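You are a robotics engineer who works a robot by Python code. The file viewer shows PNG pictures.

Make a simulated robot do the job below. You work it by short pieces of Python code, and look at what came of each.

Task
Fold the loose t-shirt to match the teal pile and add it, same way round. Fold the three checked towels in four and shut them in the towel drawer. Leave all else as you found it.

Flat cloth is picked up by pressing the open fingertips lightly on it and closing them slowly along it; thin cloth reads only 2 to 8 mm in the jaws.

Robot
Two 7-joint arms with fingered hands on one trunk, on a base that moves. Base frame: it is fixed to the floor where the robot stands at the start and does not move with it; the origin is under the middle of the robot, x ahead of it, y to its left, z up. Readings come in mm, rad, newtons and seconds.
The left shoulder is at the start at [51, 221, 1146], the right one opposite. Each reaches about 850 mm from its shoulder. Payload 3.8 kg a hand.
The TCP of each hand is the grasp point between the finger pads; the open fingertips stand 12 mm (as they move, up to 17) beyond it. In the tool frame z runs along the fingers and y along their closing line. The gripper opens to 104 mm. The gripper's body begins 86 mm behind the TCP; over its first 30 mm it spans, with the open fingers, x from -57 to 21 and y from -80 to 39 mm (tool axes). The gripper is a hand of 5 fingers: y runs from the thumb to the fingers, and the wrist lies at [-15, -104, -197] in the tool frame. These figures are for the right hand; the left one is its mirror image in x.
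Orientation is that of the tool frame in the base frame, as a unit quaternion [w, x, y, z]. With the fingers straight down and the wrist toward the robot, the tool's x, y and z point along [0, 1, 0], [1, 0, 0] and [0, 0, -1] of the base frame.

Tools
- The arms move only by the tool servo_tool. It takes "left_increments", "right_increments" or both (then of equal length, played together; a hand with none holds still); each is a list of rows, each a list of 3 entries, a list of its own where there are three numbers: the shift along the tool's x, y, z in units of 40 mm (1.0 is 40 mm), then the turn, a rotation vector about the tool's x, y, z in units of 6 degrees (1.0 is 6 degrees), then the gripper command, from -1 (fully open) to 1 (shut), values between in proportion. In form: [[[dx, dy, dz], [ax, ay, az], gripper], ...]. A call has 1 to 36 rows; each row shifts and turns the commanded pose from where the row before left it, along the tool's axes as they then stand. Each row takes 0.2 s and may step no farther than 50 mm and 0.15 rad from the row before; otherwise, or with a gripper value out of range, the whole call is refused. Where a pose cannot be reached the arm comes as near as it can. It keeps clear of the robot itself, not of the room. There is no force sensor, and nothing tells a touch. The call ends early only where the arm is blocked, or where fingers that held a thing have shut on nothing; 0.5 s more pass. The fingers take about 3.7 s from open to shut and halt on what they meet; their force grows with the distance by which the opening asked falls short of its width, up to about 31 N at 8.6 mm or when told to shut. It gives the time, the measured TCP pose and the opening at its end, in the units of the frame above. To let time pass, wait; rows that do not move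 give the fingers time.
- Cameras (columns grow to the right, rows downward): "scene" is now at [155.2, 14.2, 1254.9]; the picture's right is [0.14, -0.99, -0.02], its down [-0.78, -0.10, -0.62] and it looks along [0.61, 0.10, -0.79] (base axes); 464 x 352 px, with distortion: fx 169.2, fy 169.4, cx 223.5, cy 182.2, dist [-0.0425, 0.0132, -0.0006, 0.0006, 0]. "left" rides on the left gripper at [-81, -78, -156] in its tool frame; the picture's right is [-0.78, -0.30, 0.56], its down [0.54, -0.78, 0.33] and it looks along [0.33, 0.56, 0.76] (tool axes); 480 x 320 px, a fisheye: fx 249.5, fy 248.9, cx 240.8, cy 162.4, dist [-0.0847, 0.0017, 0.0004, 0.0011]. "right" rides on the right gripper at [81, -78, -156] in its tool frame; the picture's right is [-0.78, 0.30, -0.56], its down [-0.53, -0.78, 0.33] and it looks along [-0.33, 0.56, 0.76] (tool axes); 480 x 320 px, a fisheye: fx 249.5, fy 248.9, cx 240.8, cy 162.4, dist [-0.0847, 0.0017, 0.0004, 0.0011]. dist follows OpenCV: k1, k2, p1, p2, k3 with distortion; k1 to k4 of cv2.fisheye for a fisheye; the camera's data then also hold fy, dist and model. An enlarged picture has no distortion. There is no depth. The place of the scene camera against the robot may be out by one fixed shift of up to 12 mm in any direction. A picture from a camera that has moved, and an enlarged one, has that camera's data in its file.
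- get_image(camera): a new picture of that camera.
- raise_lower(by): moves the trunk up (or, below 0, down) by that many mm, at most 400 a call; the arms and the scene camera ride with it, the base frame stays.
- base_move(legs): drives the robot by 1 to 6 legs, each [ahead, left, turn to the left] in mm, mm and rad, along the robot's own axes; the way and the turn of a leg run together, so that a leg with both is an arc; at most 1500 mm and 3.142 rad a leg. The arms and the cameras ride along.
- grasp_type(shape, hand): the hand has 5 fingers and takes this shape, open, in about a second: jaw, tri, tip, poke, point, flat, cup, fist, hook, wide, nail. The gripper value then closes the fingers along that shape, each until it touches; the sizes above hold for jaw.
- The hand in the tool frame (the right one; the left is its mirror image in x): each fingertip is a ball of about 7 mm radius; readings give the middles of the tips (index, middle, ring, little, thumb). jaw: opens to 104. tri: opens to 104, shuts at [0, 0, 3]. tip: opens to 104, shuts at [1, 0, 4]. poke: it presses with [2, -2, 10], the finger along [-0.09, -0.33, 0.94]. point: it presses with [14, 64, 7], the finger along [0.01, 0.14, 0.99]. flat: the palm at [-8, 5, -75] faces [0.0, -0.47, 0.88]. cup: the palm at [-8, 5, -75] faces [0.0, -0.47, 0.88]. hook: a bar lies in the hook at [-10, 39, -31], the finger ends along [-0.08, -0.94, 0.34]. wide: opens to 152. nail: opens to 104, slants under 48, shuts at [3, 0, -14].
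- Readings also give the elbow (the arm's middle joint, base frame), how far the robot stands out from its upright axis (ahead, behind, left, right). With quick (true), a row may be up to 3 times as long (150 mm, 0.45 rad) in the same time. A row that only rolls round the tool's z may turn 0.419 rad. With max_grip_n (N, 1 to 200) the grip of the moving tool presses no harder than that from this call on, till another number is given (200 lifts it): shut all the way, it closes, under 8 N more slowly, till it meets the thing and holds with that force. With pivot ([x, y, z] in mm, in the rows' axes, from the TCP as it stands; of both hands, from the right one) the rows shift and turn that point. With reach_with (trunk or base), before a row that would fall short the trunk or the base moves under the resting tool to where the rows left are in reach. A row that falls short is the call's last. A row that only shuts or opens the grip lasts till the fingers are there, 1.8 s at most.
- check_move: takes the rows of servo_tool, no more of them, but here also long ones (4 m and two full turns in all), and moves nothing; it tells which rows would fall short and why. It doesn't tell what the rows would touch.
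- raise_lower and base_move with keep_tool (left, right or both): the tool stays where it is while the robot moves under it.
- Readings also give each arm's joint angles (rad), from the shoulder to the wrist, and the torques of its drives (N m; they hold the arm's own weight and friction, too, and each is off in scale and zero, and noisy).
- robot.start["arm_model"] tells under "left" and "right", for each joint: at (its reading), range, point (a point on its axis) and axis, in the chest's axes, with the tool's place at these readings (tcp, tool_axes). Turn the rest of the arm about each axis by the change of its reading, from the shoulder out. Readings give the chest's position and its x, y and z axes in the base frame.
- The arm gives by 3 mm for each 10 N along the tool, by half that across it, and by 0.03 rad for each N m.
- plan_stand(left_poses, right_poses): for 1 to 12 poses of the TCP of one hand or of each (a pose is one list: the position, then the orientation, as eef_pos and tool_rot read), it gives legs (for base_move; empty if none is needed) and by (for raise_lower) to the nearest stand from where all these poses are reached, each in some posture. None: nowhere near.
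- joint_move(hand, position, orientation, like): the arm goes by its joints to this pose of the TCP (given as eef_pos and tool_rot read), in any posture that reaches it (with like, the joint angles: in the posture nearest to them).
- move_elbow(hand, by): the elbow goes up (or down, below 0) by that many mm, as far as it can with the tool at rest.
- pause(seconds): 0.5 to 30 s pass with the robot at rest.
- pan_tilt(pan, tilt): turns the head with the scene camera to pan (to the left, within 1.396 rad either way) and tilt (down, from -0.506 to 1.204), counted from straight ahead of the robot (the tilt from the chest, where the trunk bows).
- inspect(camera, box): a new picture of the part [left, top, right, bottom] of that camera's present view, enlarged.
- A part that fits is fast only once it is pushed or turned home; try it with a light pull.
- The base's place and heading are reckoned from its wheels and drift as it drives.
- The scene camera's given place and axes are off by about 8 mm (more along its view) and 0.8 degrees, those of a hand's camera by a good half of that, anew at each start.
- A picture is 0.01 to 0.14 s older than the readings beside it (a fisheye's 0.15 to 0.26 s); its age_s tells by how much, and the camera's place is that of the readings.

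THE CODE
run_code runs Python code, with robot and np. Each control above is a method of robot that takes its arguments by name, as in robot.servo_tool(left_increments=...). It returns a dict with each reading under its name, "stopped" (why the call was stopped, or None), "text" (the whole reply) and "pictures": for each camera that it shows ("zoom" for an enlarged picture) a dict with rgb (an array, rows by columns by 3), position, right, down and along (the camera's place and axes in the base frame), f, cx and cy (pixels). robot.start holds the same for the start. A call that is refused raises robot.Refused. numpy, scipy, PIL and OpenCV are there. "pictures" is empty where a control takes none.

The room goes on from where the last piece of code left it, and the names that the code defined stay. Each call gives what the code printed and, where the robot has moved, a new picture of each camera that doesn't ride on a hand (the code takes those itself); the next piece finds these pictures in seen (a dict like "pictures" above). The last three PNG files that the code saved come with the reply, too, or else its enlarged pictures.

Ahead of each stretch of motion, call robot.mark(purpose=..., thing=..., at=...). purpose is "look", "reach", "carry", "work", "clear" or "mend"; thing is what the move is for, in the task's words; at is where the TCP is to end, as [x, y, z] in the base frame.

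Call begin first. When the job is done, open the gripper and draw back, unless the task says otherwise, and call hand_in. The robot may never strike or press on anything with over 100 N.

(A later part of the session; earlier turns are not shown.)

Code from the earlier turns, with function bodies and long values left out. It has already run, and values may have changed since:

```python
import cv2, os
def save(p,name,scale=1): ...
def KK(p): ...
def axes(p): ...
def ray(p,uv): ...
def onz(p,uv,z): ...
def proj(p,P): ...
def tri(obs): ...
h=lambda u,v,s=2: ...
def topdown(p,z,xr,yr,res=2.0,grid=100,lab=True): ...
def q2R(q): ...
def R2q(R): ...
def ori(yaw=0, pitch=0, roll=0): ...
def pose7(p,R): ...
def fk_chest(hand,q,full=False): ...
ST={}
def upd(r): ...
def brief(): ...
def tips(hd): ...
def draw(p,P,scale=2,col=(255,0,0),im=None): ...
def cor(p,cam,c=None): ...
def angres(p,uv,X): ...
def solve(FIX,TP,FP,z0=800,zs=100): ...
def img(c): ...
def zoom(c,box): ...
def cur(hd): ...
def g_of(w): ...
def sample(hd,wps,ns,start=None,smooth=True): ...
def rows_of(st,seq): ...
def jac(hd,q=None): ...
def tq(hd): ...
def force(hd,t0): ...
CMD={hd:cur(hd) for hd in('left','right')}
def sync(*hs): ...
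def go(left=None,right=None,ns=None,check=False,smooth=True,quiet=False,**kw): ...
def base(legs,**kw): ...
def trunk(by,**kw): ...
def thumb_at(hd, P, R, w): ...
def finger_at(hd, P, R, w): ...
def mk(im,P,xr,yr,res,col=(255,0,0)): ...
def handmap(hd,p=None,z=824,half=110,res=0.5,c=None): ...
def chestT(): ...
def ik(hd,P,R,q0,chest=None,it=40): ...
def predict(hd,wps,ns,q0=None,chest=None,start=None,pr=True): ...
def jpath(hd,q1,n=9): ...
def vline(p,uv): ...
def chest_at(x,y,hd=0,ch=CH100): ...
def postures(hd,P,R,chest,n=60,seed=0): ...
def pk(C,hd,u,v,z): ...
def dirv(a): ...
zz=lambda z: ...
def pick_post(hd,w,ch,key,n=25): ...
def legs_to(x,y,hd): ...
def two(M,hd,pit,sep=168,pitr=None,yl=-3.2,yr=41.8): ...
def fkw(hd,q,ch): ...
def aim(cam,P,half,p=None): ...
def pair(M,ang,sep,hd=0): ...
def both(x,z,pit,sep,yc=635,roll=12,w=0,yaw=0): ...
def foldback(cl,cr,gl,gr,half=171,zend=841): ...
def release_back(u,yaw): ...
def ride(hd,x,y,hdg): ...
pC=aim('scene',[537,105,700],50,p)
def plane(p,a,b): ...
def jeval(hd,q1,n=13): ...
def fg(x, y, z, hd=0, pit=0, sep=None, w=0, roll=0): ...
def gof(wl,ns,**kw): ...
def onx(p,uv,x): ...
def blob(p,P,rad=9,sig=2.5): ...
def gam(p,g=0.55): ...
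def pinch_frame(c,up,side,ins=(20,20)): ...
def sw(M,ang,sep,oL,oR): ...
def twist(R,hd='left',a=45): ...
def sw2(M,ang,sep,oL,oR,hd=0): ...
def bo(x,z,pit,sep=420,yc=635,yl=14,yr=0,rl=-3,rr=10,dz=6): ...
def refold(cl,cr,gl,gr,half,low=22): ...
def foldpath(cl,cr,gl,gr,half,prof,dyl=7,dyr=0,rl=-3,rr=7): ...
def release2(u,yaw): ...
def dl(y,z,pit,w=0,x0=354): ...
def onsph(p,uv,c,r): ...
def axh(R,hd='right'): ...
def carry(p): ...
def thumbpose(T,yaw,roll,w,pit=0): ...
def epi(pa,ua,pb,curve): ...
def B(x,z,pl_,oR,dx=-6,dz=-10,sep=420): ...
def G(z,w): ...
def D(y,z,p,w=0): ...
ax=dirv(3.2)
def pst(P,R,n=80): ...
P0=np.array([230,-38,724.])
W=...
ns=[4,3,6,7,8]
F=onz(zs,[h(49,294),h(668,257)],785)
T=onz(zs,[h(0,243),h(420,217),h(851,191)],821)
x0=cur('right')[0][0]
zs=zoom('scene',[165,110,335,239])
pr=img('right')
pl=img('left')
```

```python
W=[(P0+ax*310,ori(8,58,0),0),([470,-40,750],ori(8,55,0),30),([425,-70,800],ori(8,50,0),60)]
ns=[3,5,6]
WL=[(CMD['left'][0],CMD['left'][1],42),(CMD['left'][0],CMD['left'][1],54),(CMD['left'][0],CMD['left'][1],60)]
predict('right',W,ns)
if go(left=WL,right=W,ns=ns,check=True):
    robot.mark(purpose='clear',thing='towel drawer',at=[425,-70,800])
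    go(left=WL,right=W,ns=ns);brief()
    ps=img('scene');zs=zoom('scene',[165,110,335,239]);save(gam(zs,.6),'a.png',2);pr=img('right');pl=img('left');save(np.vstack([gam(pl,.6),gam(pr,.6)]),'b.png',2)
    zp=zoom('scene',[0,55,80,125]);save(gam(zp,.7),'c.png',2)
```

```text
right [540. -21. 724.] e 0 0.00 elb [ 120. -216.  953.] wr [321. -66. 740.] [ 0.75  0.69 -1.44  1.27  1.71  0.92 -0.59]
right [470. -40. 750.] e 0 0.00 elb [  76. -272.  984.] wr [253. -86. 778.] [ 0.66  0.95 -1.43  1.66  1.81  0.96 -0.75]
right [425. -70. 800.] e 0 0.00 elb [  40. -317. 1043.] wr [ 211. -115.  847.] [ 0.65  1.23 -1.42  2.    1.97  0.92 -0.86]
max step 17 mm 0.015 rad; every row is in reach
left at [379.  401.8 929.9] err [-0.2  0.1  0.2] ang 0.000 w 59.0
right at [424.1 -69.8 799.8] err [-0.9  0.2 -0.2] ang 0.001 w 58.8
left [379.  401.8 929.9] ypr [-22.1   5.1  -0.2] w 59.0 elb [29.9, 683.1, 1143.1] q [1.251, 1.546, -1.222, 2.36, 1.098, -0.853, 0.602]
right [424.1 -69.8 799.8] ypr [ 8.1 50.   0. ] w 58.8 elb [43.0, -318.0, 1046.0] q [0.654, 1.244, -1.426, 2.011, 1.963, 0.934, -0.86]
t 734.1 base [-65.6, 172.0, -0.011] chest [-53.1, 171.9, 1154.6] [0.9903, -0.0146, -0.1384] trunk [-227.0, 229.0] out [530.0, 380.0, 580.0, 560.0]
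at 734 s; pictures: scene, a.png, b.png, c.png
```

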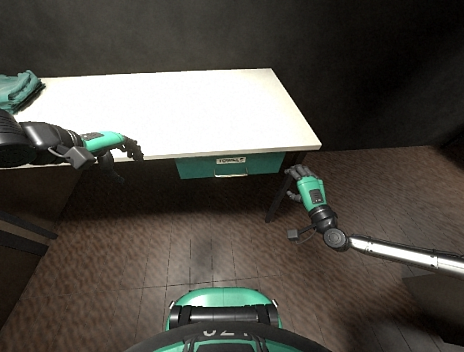

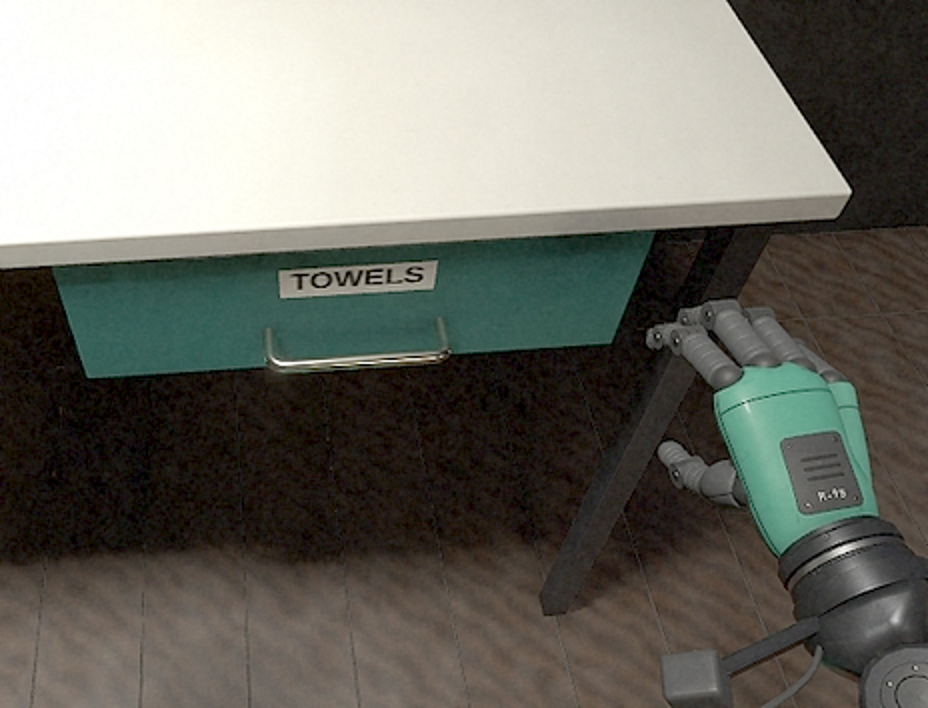

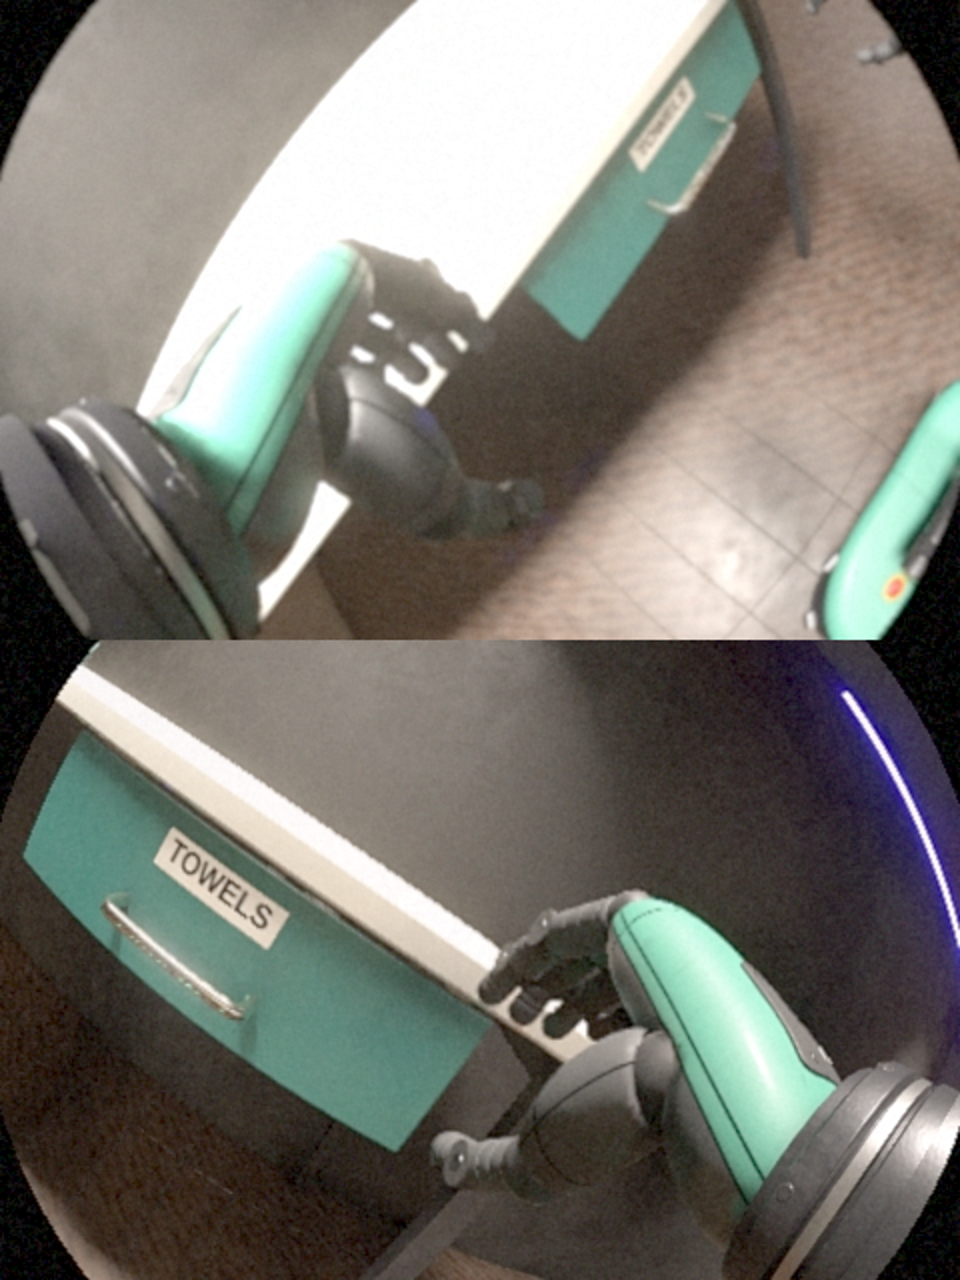

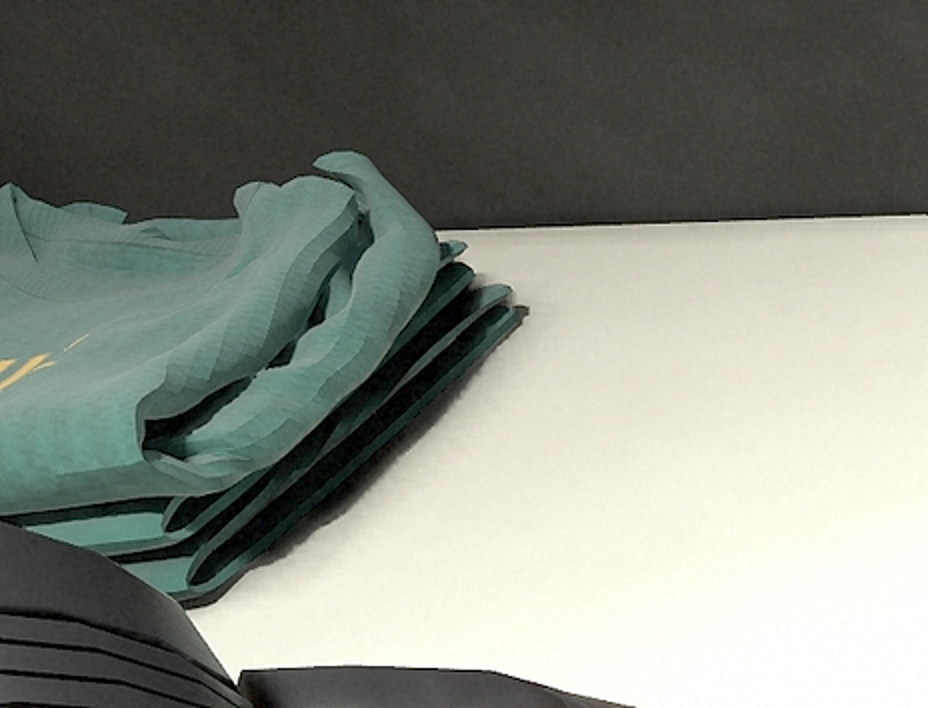

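```python
Bm=onz(zs,[h(358,364)],696)[0];T=onz(zs,[h(0,243),h(420,217),h(851,191)],821)
print(Bm.round(),'bar minus table edge',round(Bm[0]-np.interp(-Bm[1],-T[:,1],T[:,0]),1),'(start: -19.5)')
print(tri([(zs,h(358,364)),(pr,h(168,958-640))]))
```

```text
[539. 122. 696.] bar minus table edge -29.9 (start: -19.5)
(array([542.518, 115.916, 700.379]), [8.4, 8.4])
at 734 s; pictures: none, as the robot has not moved
```

```python
p0=cor(robot.start['pictures']['scene'],'scene');print(p0['position'],ps['position'],ST['head pan, tilt'])
def front(p,X,y0,hdg,name):
    # rectified view onto the vertical plane through the table edge
    u=dirv(hdg+90);ys=np.arange(330,-400,-0.8);zs_=np.arange(860,600,-0.8)
    Y,Z=np.meshgrid(ys,zs_);P=np.array([X,y0,0])+Y.ravel()[:,None]*u+Z.ravel()[:,None]*np.array([0,0,1.])
    uv=proj(p,P).reshape(*Y.shape,2).astype(np.float32)
    return cv2.remap(gam(p,.6),uv[...,0],uv[...,1],cv2.INTER_CUBIC)
save(gam(p0,.7),'a.png',2)
names=[k for k,v in list(globals().items()) if isinstance(v,dict) and 'rgb' in v and 'position' in v]
for k in names:
    v=globals()[k];print(k,np.round(v['position']),round(v['f']),end=' | ')
```

```text
[ 154.791   16.281 1261.758] [  88.653  172.156 1262.313] [0.0, 0.799]
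L0 [ 319.  148. 1043.] 250 | S0 [ 155.   14. 1255.] 169 | z2 [ 961.  881. 1125.] 342 | S1 [ 133.   82. 1281.] 169 | S2 [ 327.  681. 1258.] 169 | L2 [ 487.  829. 1043.] 250 | R2 [ 671.  613. 1080.] 250 | Za [ 327.  681. 1258.] 620 | Zb [ 327.  681. 1258.] 694 | Zc [ 327.  681. 1258.] 619 | Zd [ 326.  682. 1265.] 512 | Zac [ 327.  683. 1265.] 620 | pl [ 263.  364. 1079.] 250 | pr [246. -10. 844.] 250 | L3 [ 493.  827. 1007.] 250 | R3 [ 644.  489. 1006.] 250 | L4 [510. 828. 990.] 250 | R4 [657. 485. 989.] 250 | L5 [531. 829. 988.] 250 | R5 [680. 488. 989.] 250 | ps [  89.  172. 1262.] 169 | Z [ 628. 1120. 1170.] 455 | Z1 [ 472.  602. 1277.] 1534 | Z2 [ 472.  602. 1277.] 1643 | Lz [ 858.  779. 1134.] 634 | L6 [ 797.  857. 1052.] 250 | Ll [ 700.  808. 1333.] 250 | Rr_ [ 706.  466. 1337.] 250 | S2c [ 327.  683. 1265.] 169 | Sx [ 495.  652. 1310.] 169 | Zr [ 472.  602. 1277.] 838 | Zg [ 472.  602. 1277.] 1194 | Zbl [ 472.  602. 1277.] 1234 | Za_ [ 678.  307. 1075.] 1166 | Zb_ [ 678.  307. 1075.] 280 | Zs [ 482.  652. 1273.] 349 | Zs2 [ 495.  652. 1311.] 555 | pA [ 482.  652. 1273.] 718 | pB [ 418.  564. 1267.] 659 | zc [ 748.  679. 1470.] 1384 | pC [ 104.  387. 1273.] 585 | zr [ 214. -108. 1014.] 112 | zl [ 671.  746. 1054.] 826 | pC2 [ 104.  387. 1273.] 1343 | pr2 [355. 221. 777.] 250 | zr2 [ 393.  -26. 1111.] 208 | pC3 [ 103.  386. 1274.] 1343 | zr3 [387. 218. 743.] 556 | zS [ 105.  386. 1273.] 361 | pl_ [ 750.  899. 1135.] 250 | zS2 [ 103.  386. 1274.] 361 | zr4 [ 292.  193. 1022.] 710 | zr5 [ 292.  193. 1022.] 971 | ps_ [ 103.  386. 1274.] 169 | zk [ 103.  386. 1274.] 575 | zz_ [ 503.  619. 1275.] 386 | zD [ 102.  163. 1261.] 403 | zb [ 789.  736. 1177.] 1764 | zg [ 485.  640. 1276.] 1306 | z1 [ 522.  599. 1306.] 736 | zs [  89.  172. 1262.] 454 | zl2 [ 845.  784. 1103.] 624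 | zg0 [ 108.  165. 1262.] 1311 | zb0 [ 102.  165. 1261.] 1313 | zg2 [ 485.  640. 1276.] 2522 | g0 [ 113.  169. 1262.] 1311 | z1b [ 498.  640. 1307.] 1476 | zlb [ 664.  899. 1203.] 1417 | z1c [1112.  701. 1317.] 736 | zb2 [ 509.  599. 1275.] 2000 | zlA [ 750.  899. 1135.] 1309 | plB [ 961.  881. 1125.] 250 | zlB [ 847.  833. 1125.] 892 | z3 [ 522.  599. 1306.] 291 | z4 [ 961.  881. 1125.] 204 | z5 [ 522.  599. 1306.] 1179 | z6 [ 961.  881. 1125.] 758 | plC [ 845.  784. 1104.] 250 | zs2 [ 522.  600. 1305.] 530 | plD [ 763.  743. 1399.] 250 | zl3 [ 789.  736. 1177.] 898 | zs3 [ 522.  599. 1305.] 530 | plE [ 852.  743. 1127.] 250 | zl4 [ 852.  743. 1127.] 380 | za [ 522.  599. 1305.] 937 | zp [  89.  172. 1262.] 826 | p0 [ 155.   16. 1262.] 169 |
at 734 s; pictures: a.png
```

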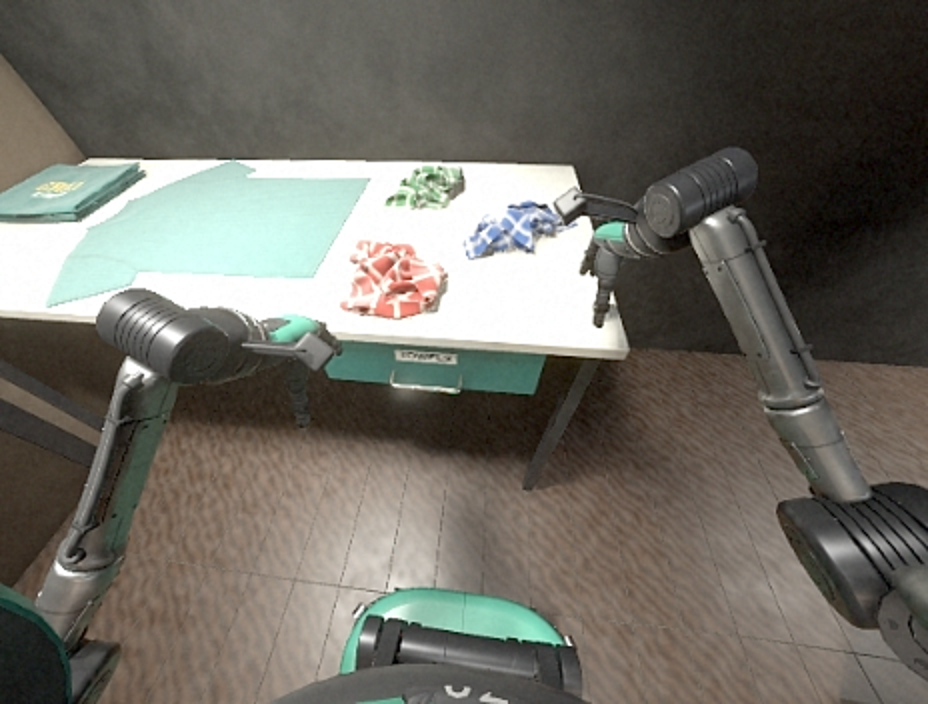

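```python
save(gam(pC,.6),'a.png',2)
zn=zoom('scene',[200,142,262,189]);save(gam(zn,.6),'b.png',2)
```

```text
at 734 s; pictures: a.png, b.png
```

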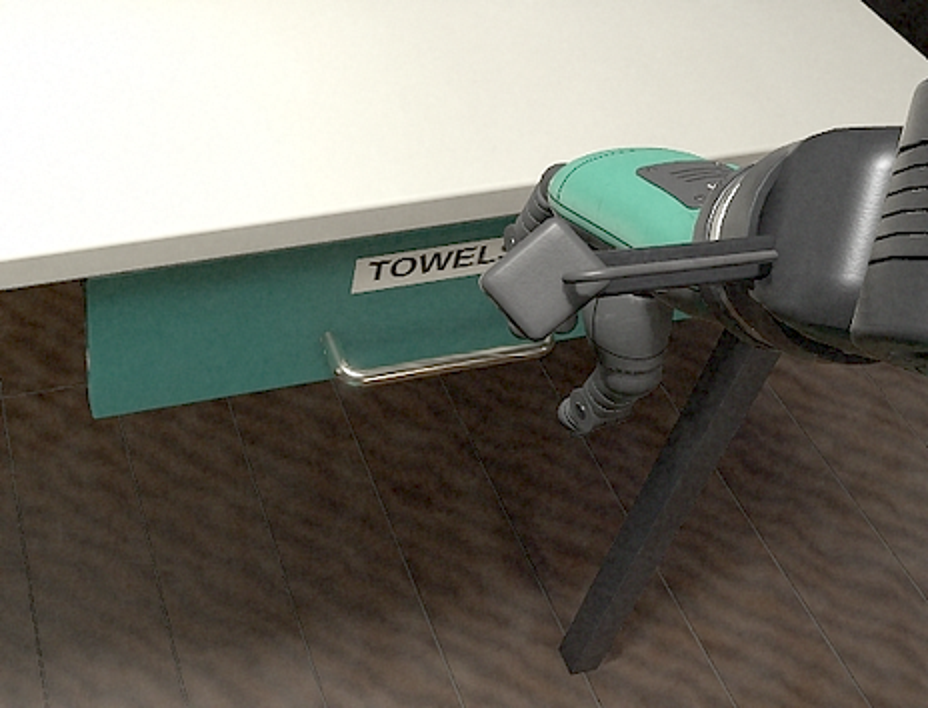

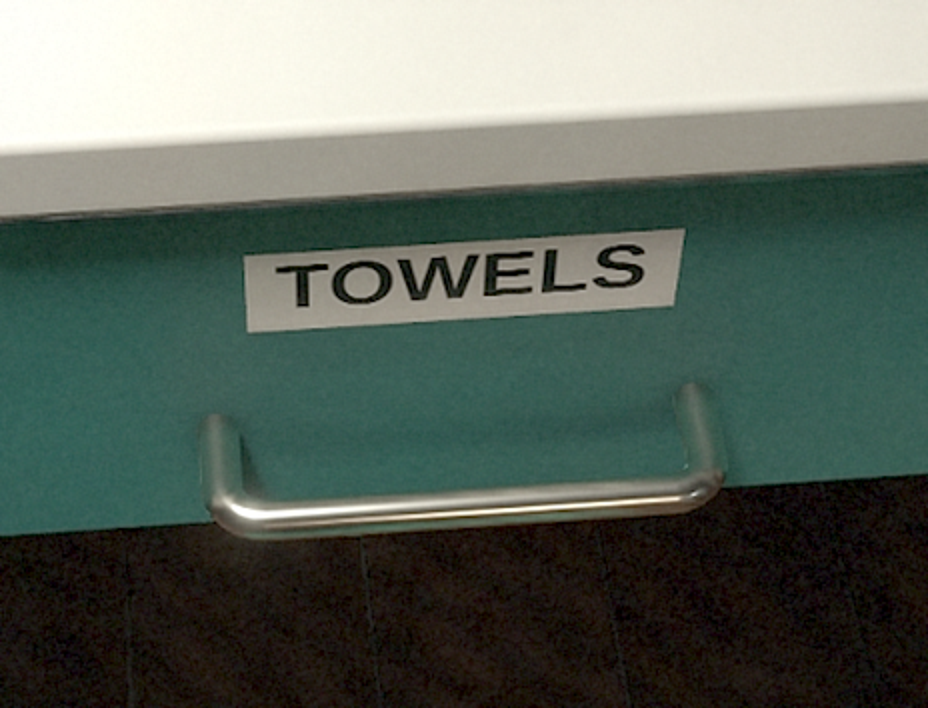

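```python
def setb(p,e0,e1,pts,ze):
    A,B_=onz(p,[h(*e0),h(*e1)],ze);u=(B_-A)/np.linalg.norm(B_-A);n=np.array([-u[1],u[0],0]);n*=np.sign(n[0])
    return {k:round(float((onz(p,[h(*uv)],z)[0]-A)@n),1) for k,(uv,z) in pts.items()}
for ze,eC,eN in((821,((0,259),(530,186)),((0,155),(928,100))),(790,((0,290),(500,215)),((0,215),(928,159)))):
    print('edge z',ze)
    print(' before',setb(pC,*eC,{'labelTL':((356,258),765),'labelBL':((351,294),730),'bottom':((230,398),650),'bar':((440,366),696)},ze))
    print(' now   ',setb(zn,*eN,{'labelTL':((244,255),765),'labelBL':((247,332),730),'bottom':((100,530),650),'bar':((460,508),696)},ze))
```

```text
edge z 821
 before {'labelTL': 14.6, 'labelBL': 16.5, 'bottom': 10.7, 'bar': -25.5}
 now    {'labelTL': 14.9, 'labelBL': 18.7, 'bottom': 14.0, 'bar': -23.5}
edge z 790
 before {'labelTL': 5.8, 'labelBL': 7.7, 'bottom': 2.6, 'bar': -34.9}
 now    {'labelTL': 4.5, 'labelBL': 8.3, 'bottom': 3.5, 'bar': -33.9}
at 734 s; pictures: none, as the robot has not moved
```

Request:
hand_in()

```text
Handed in.
```

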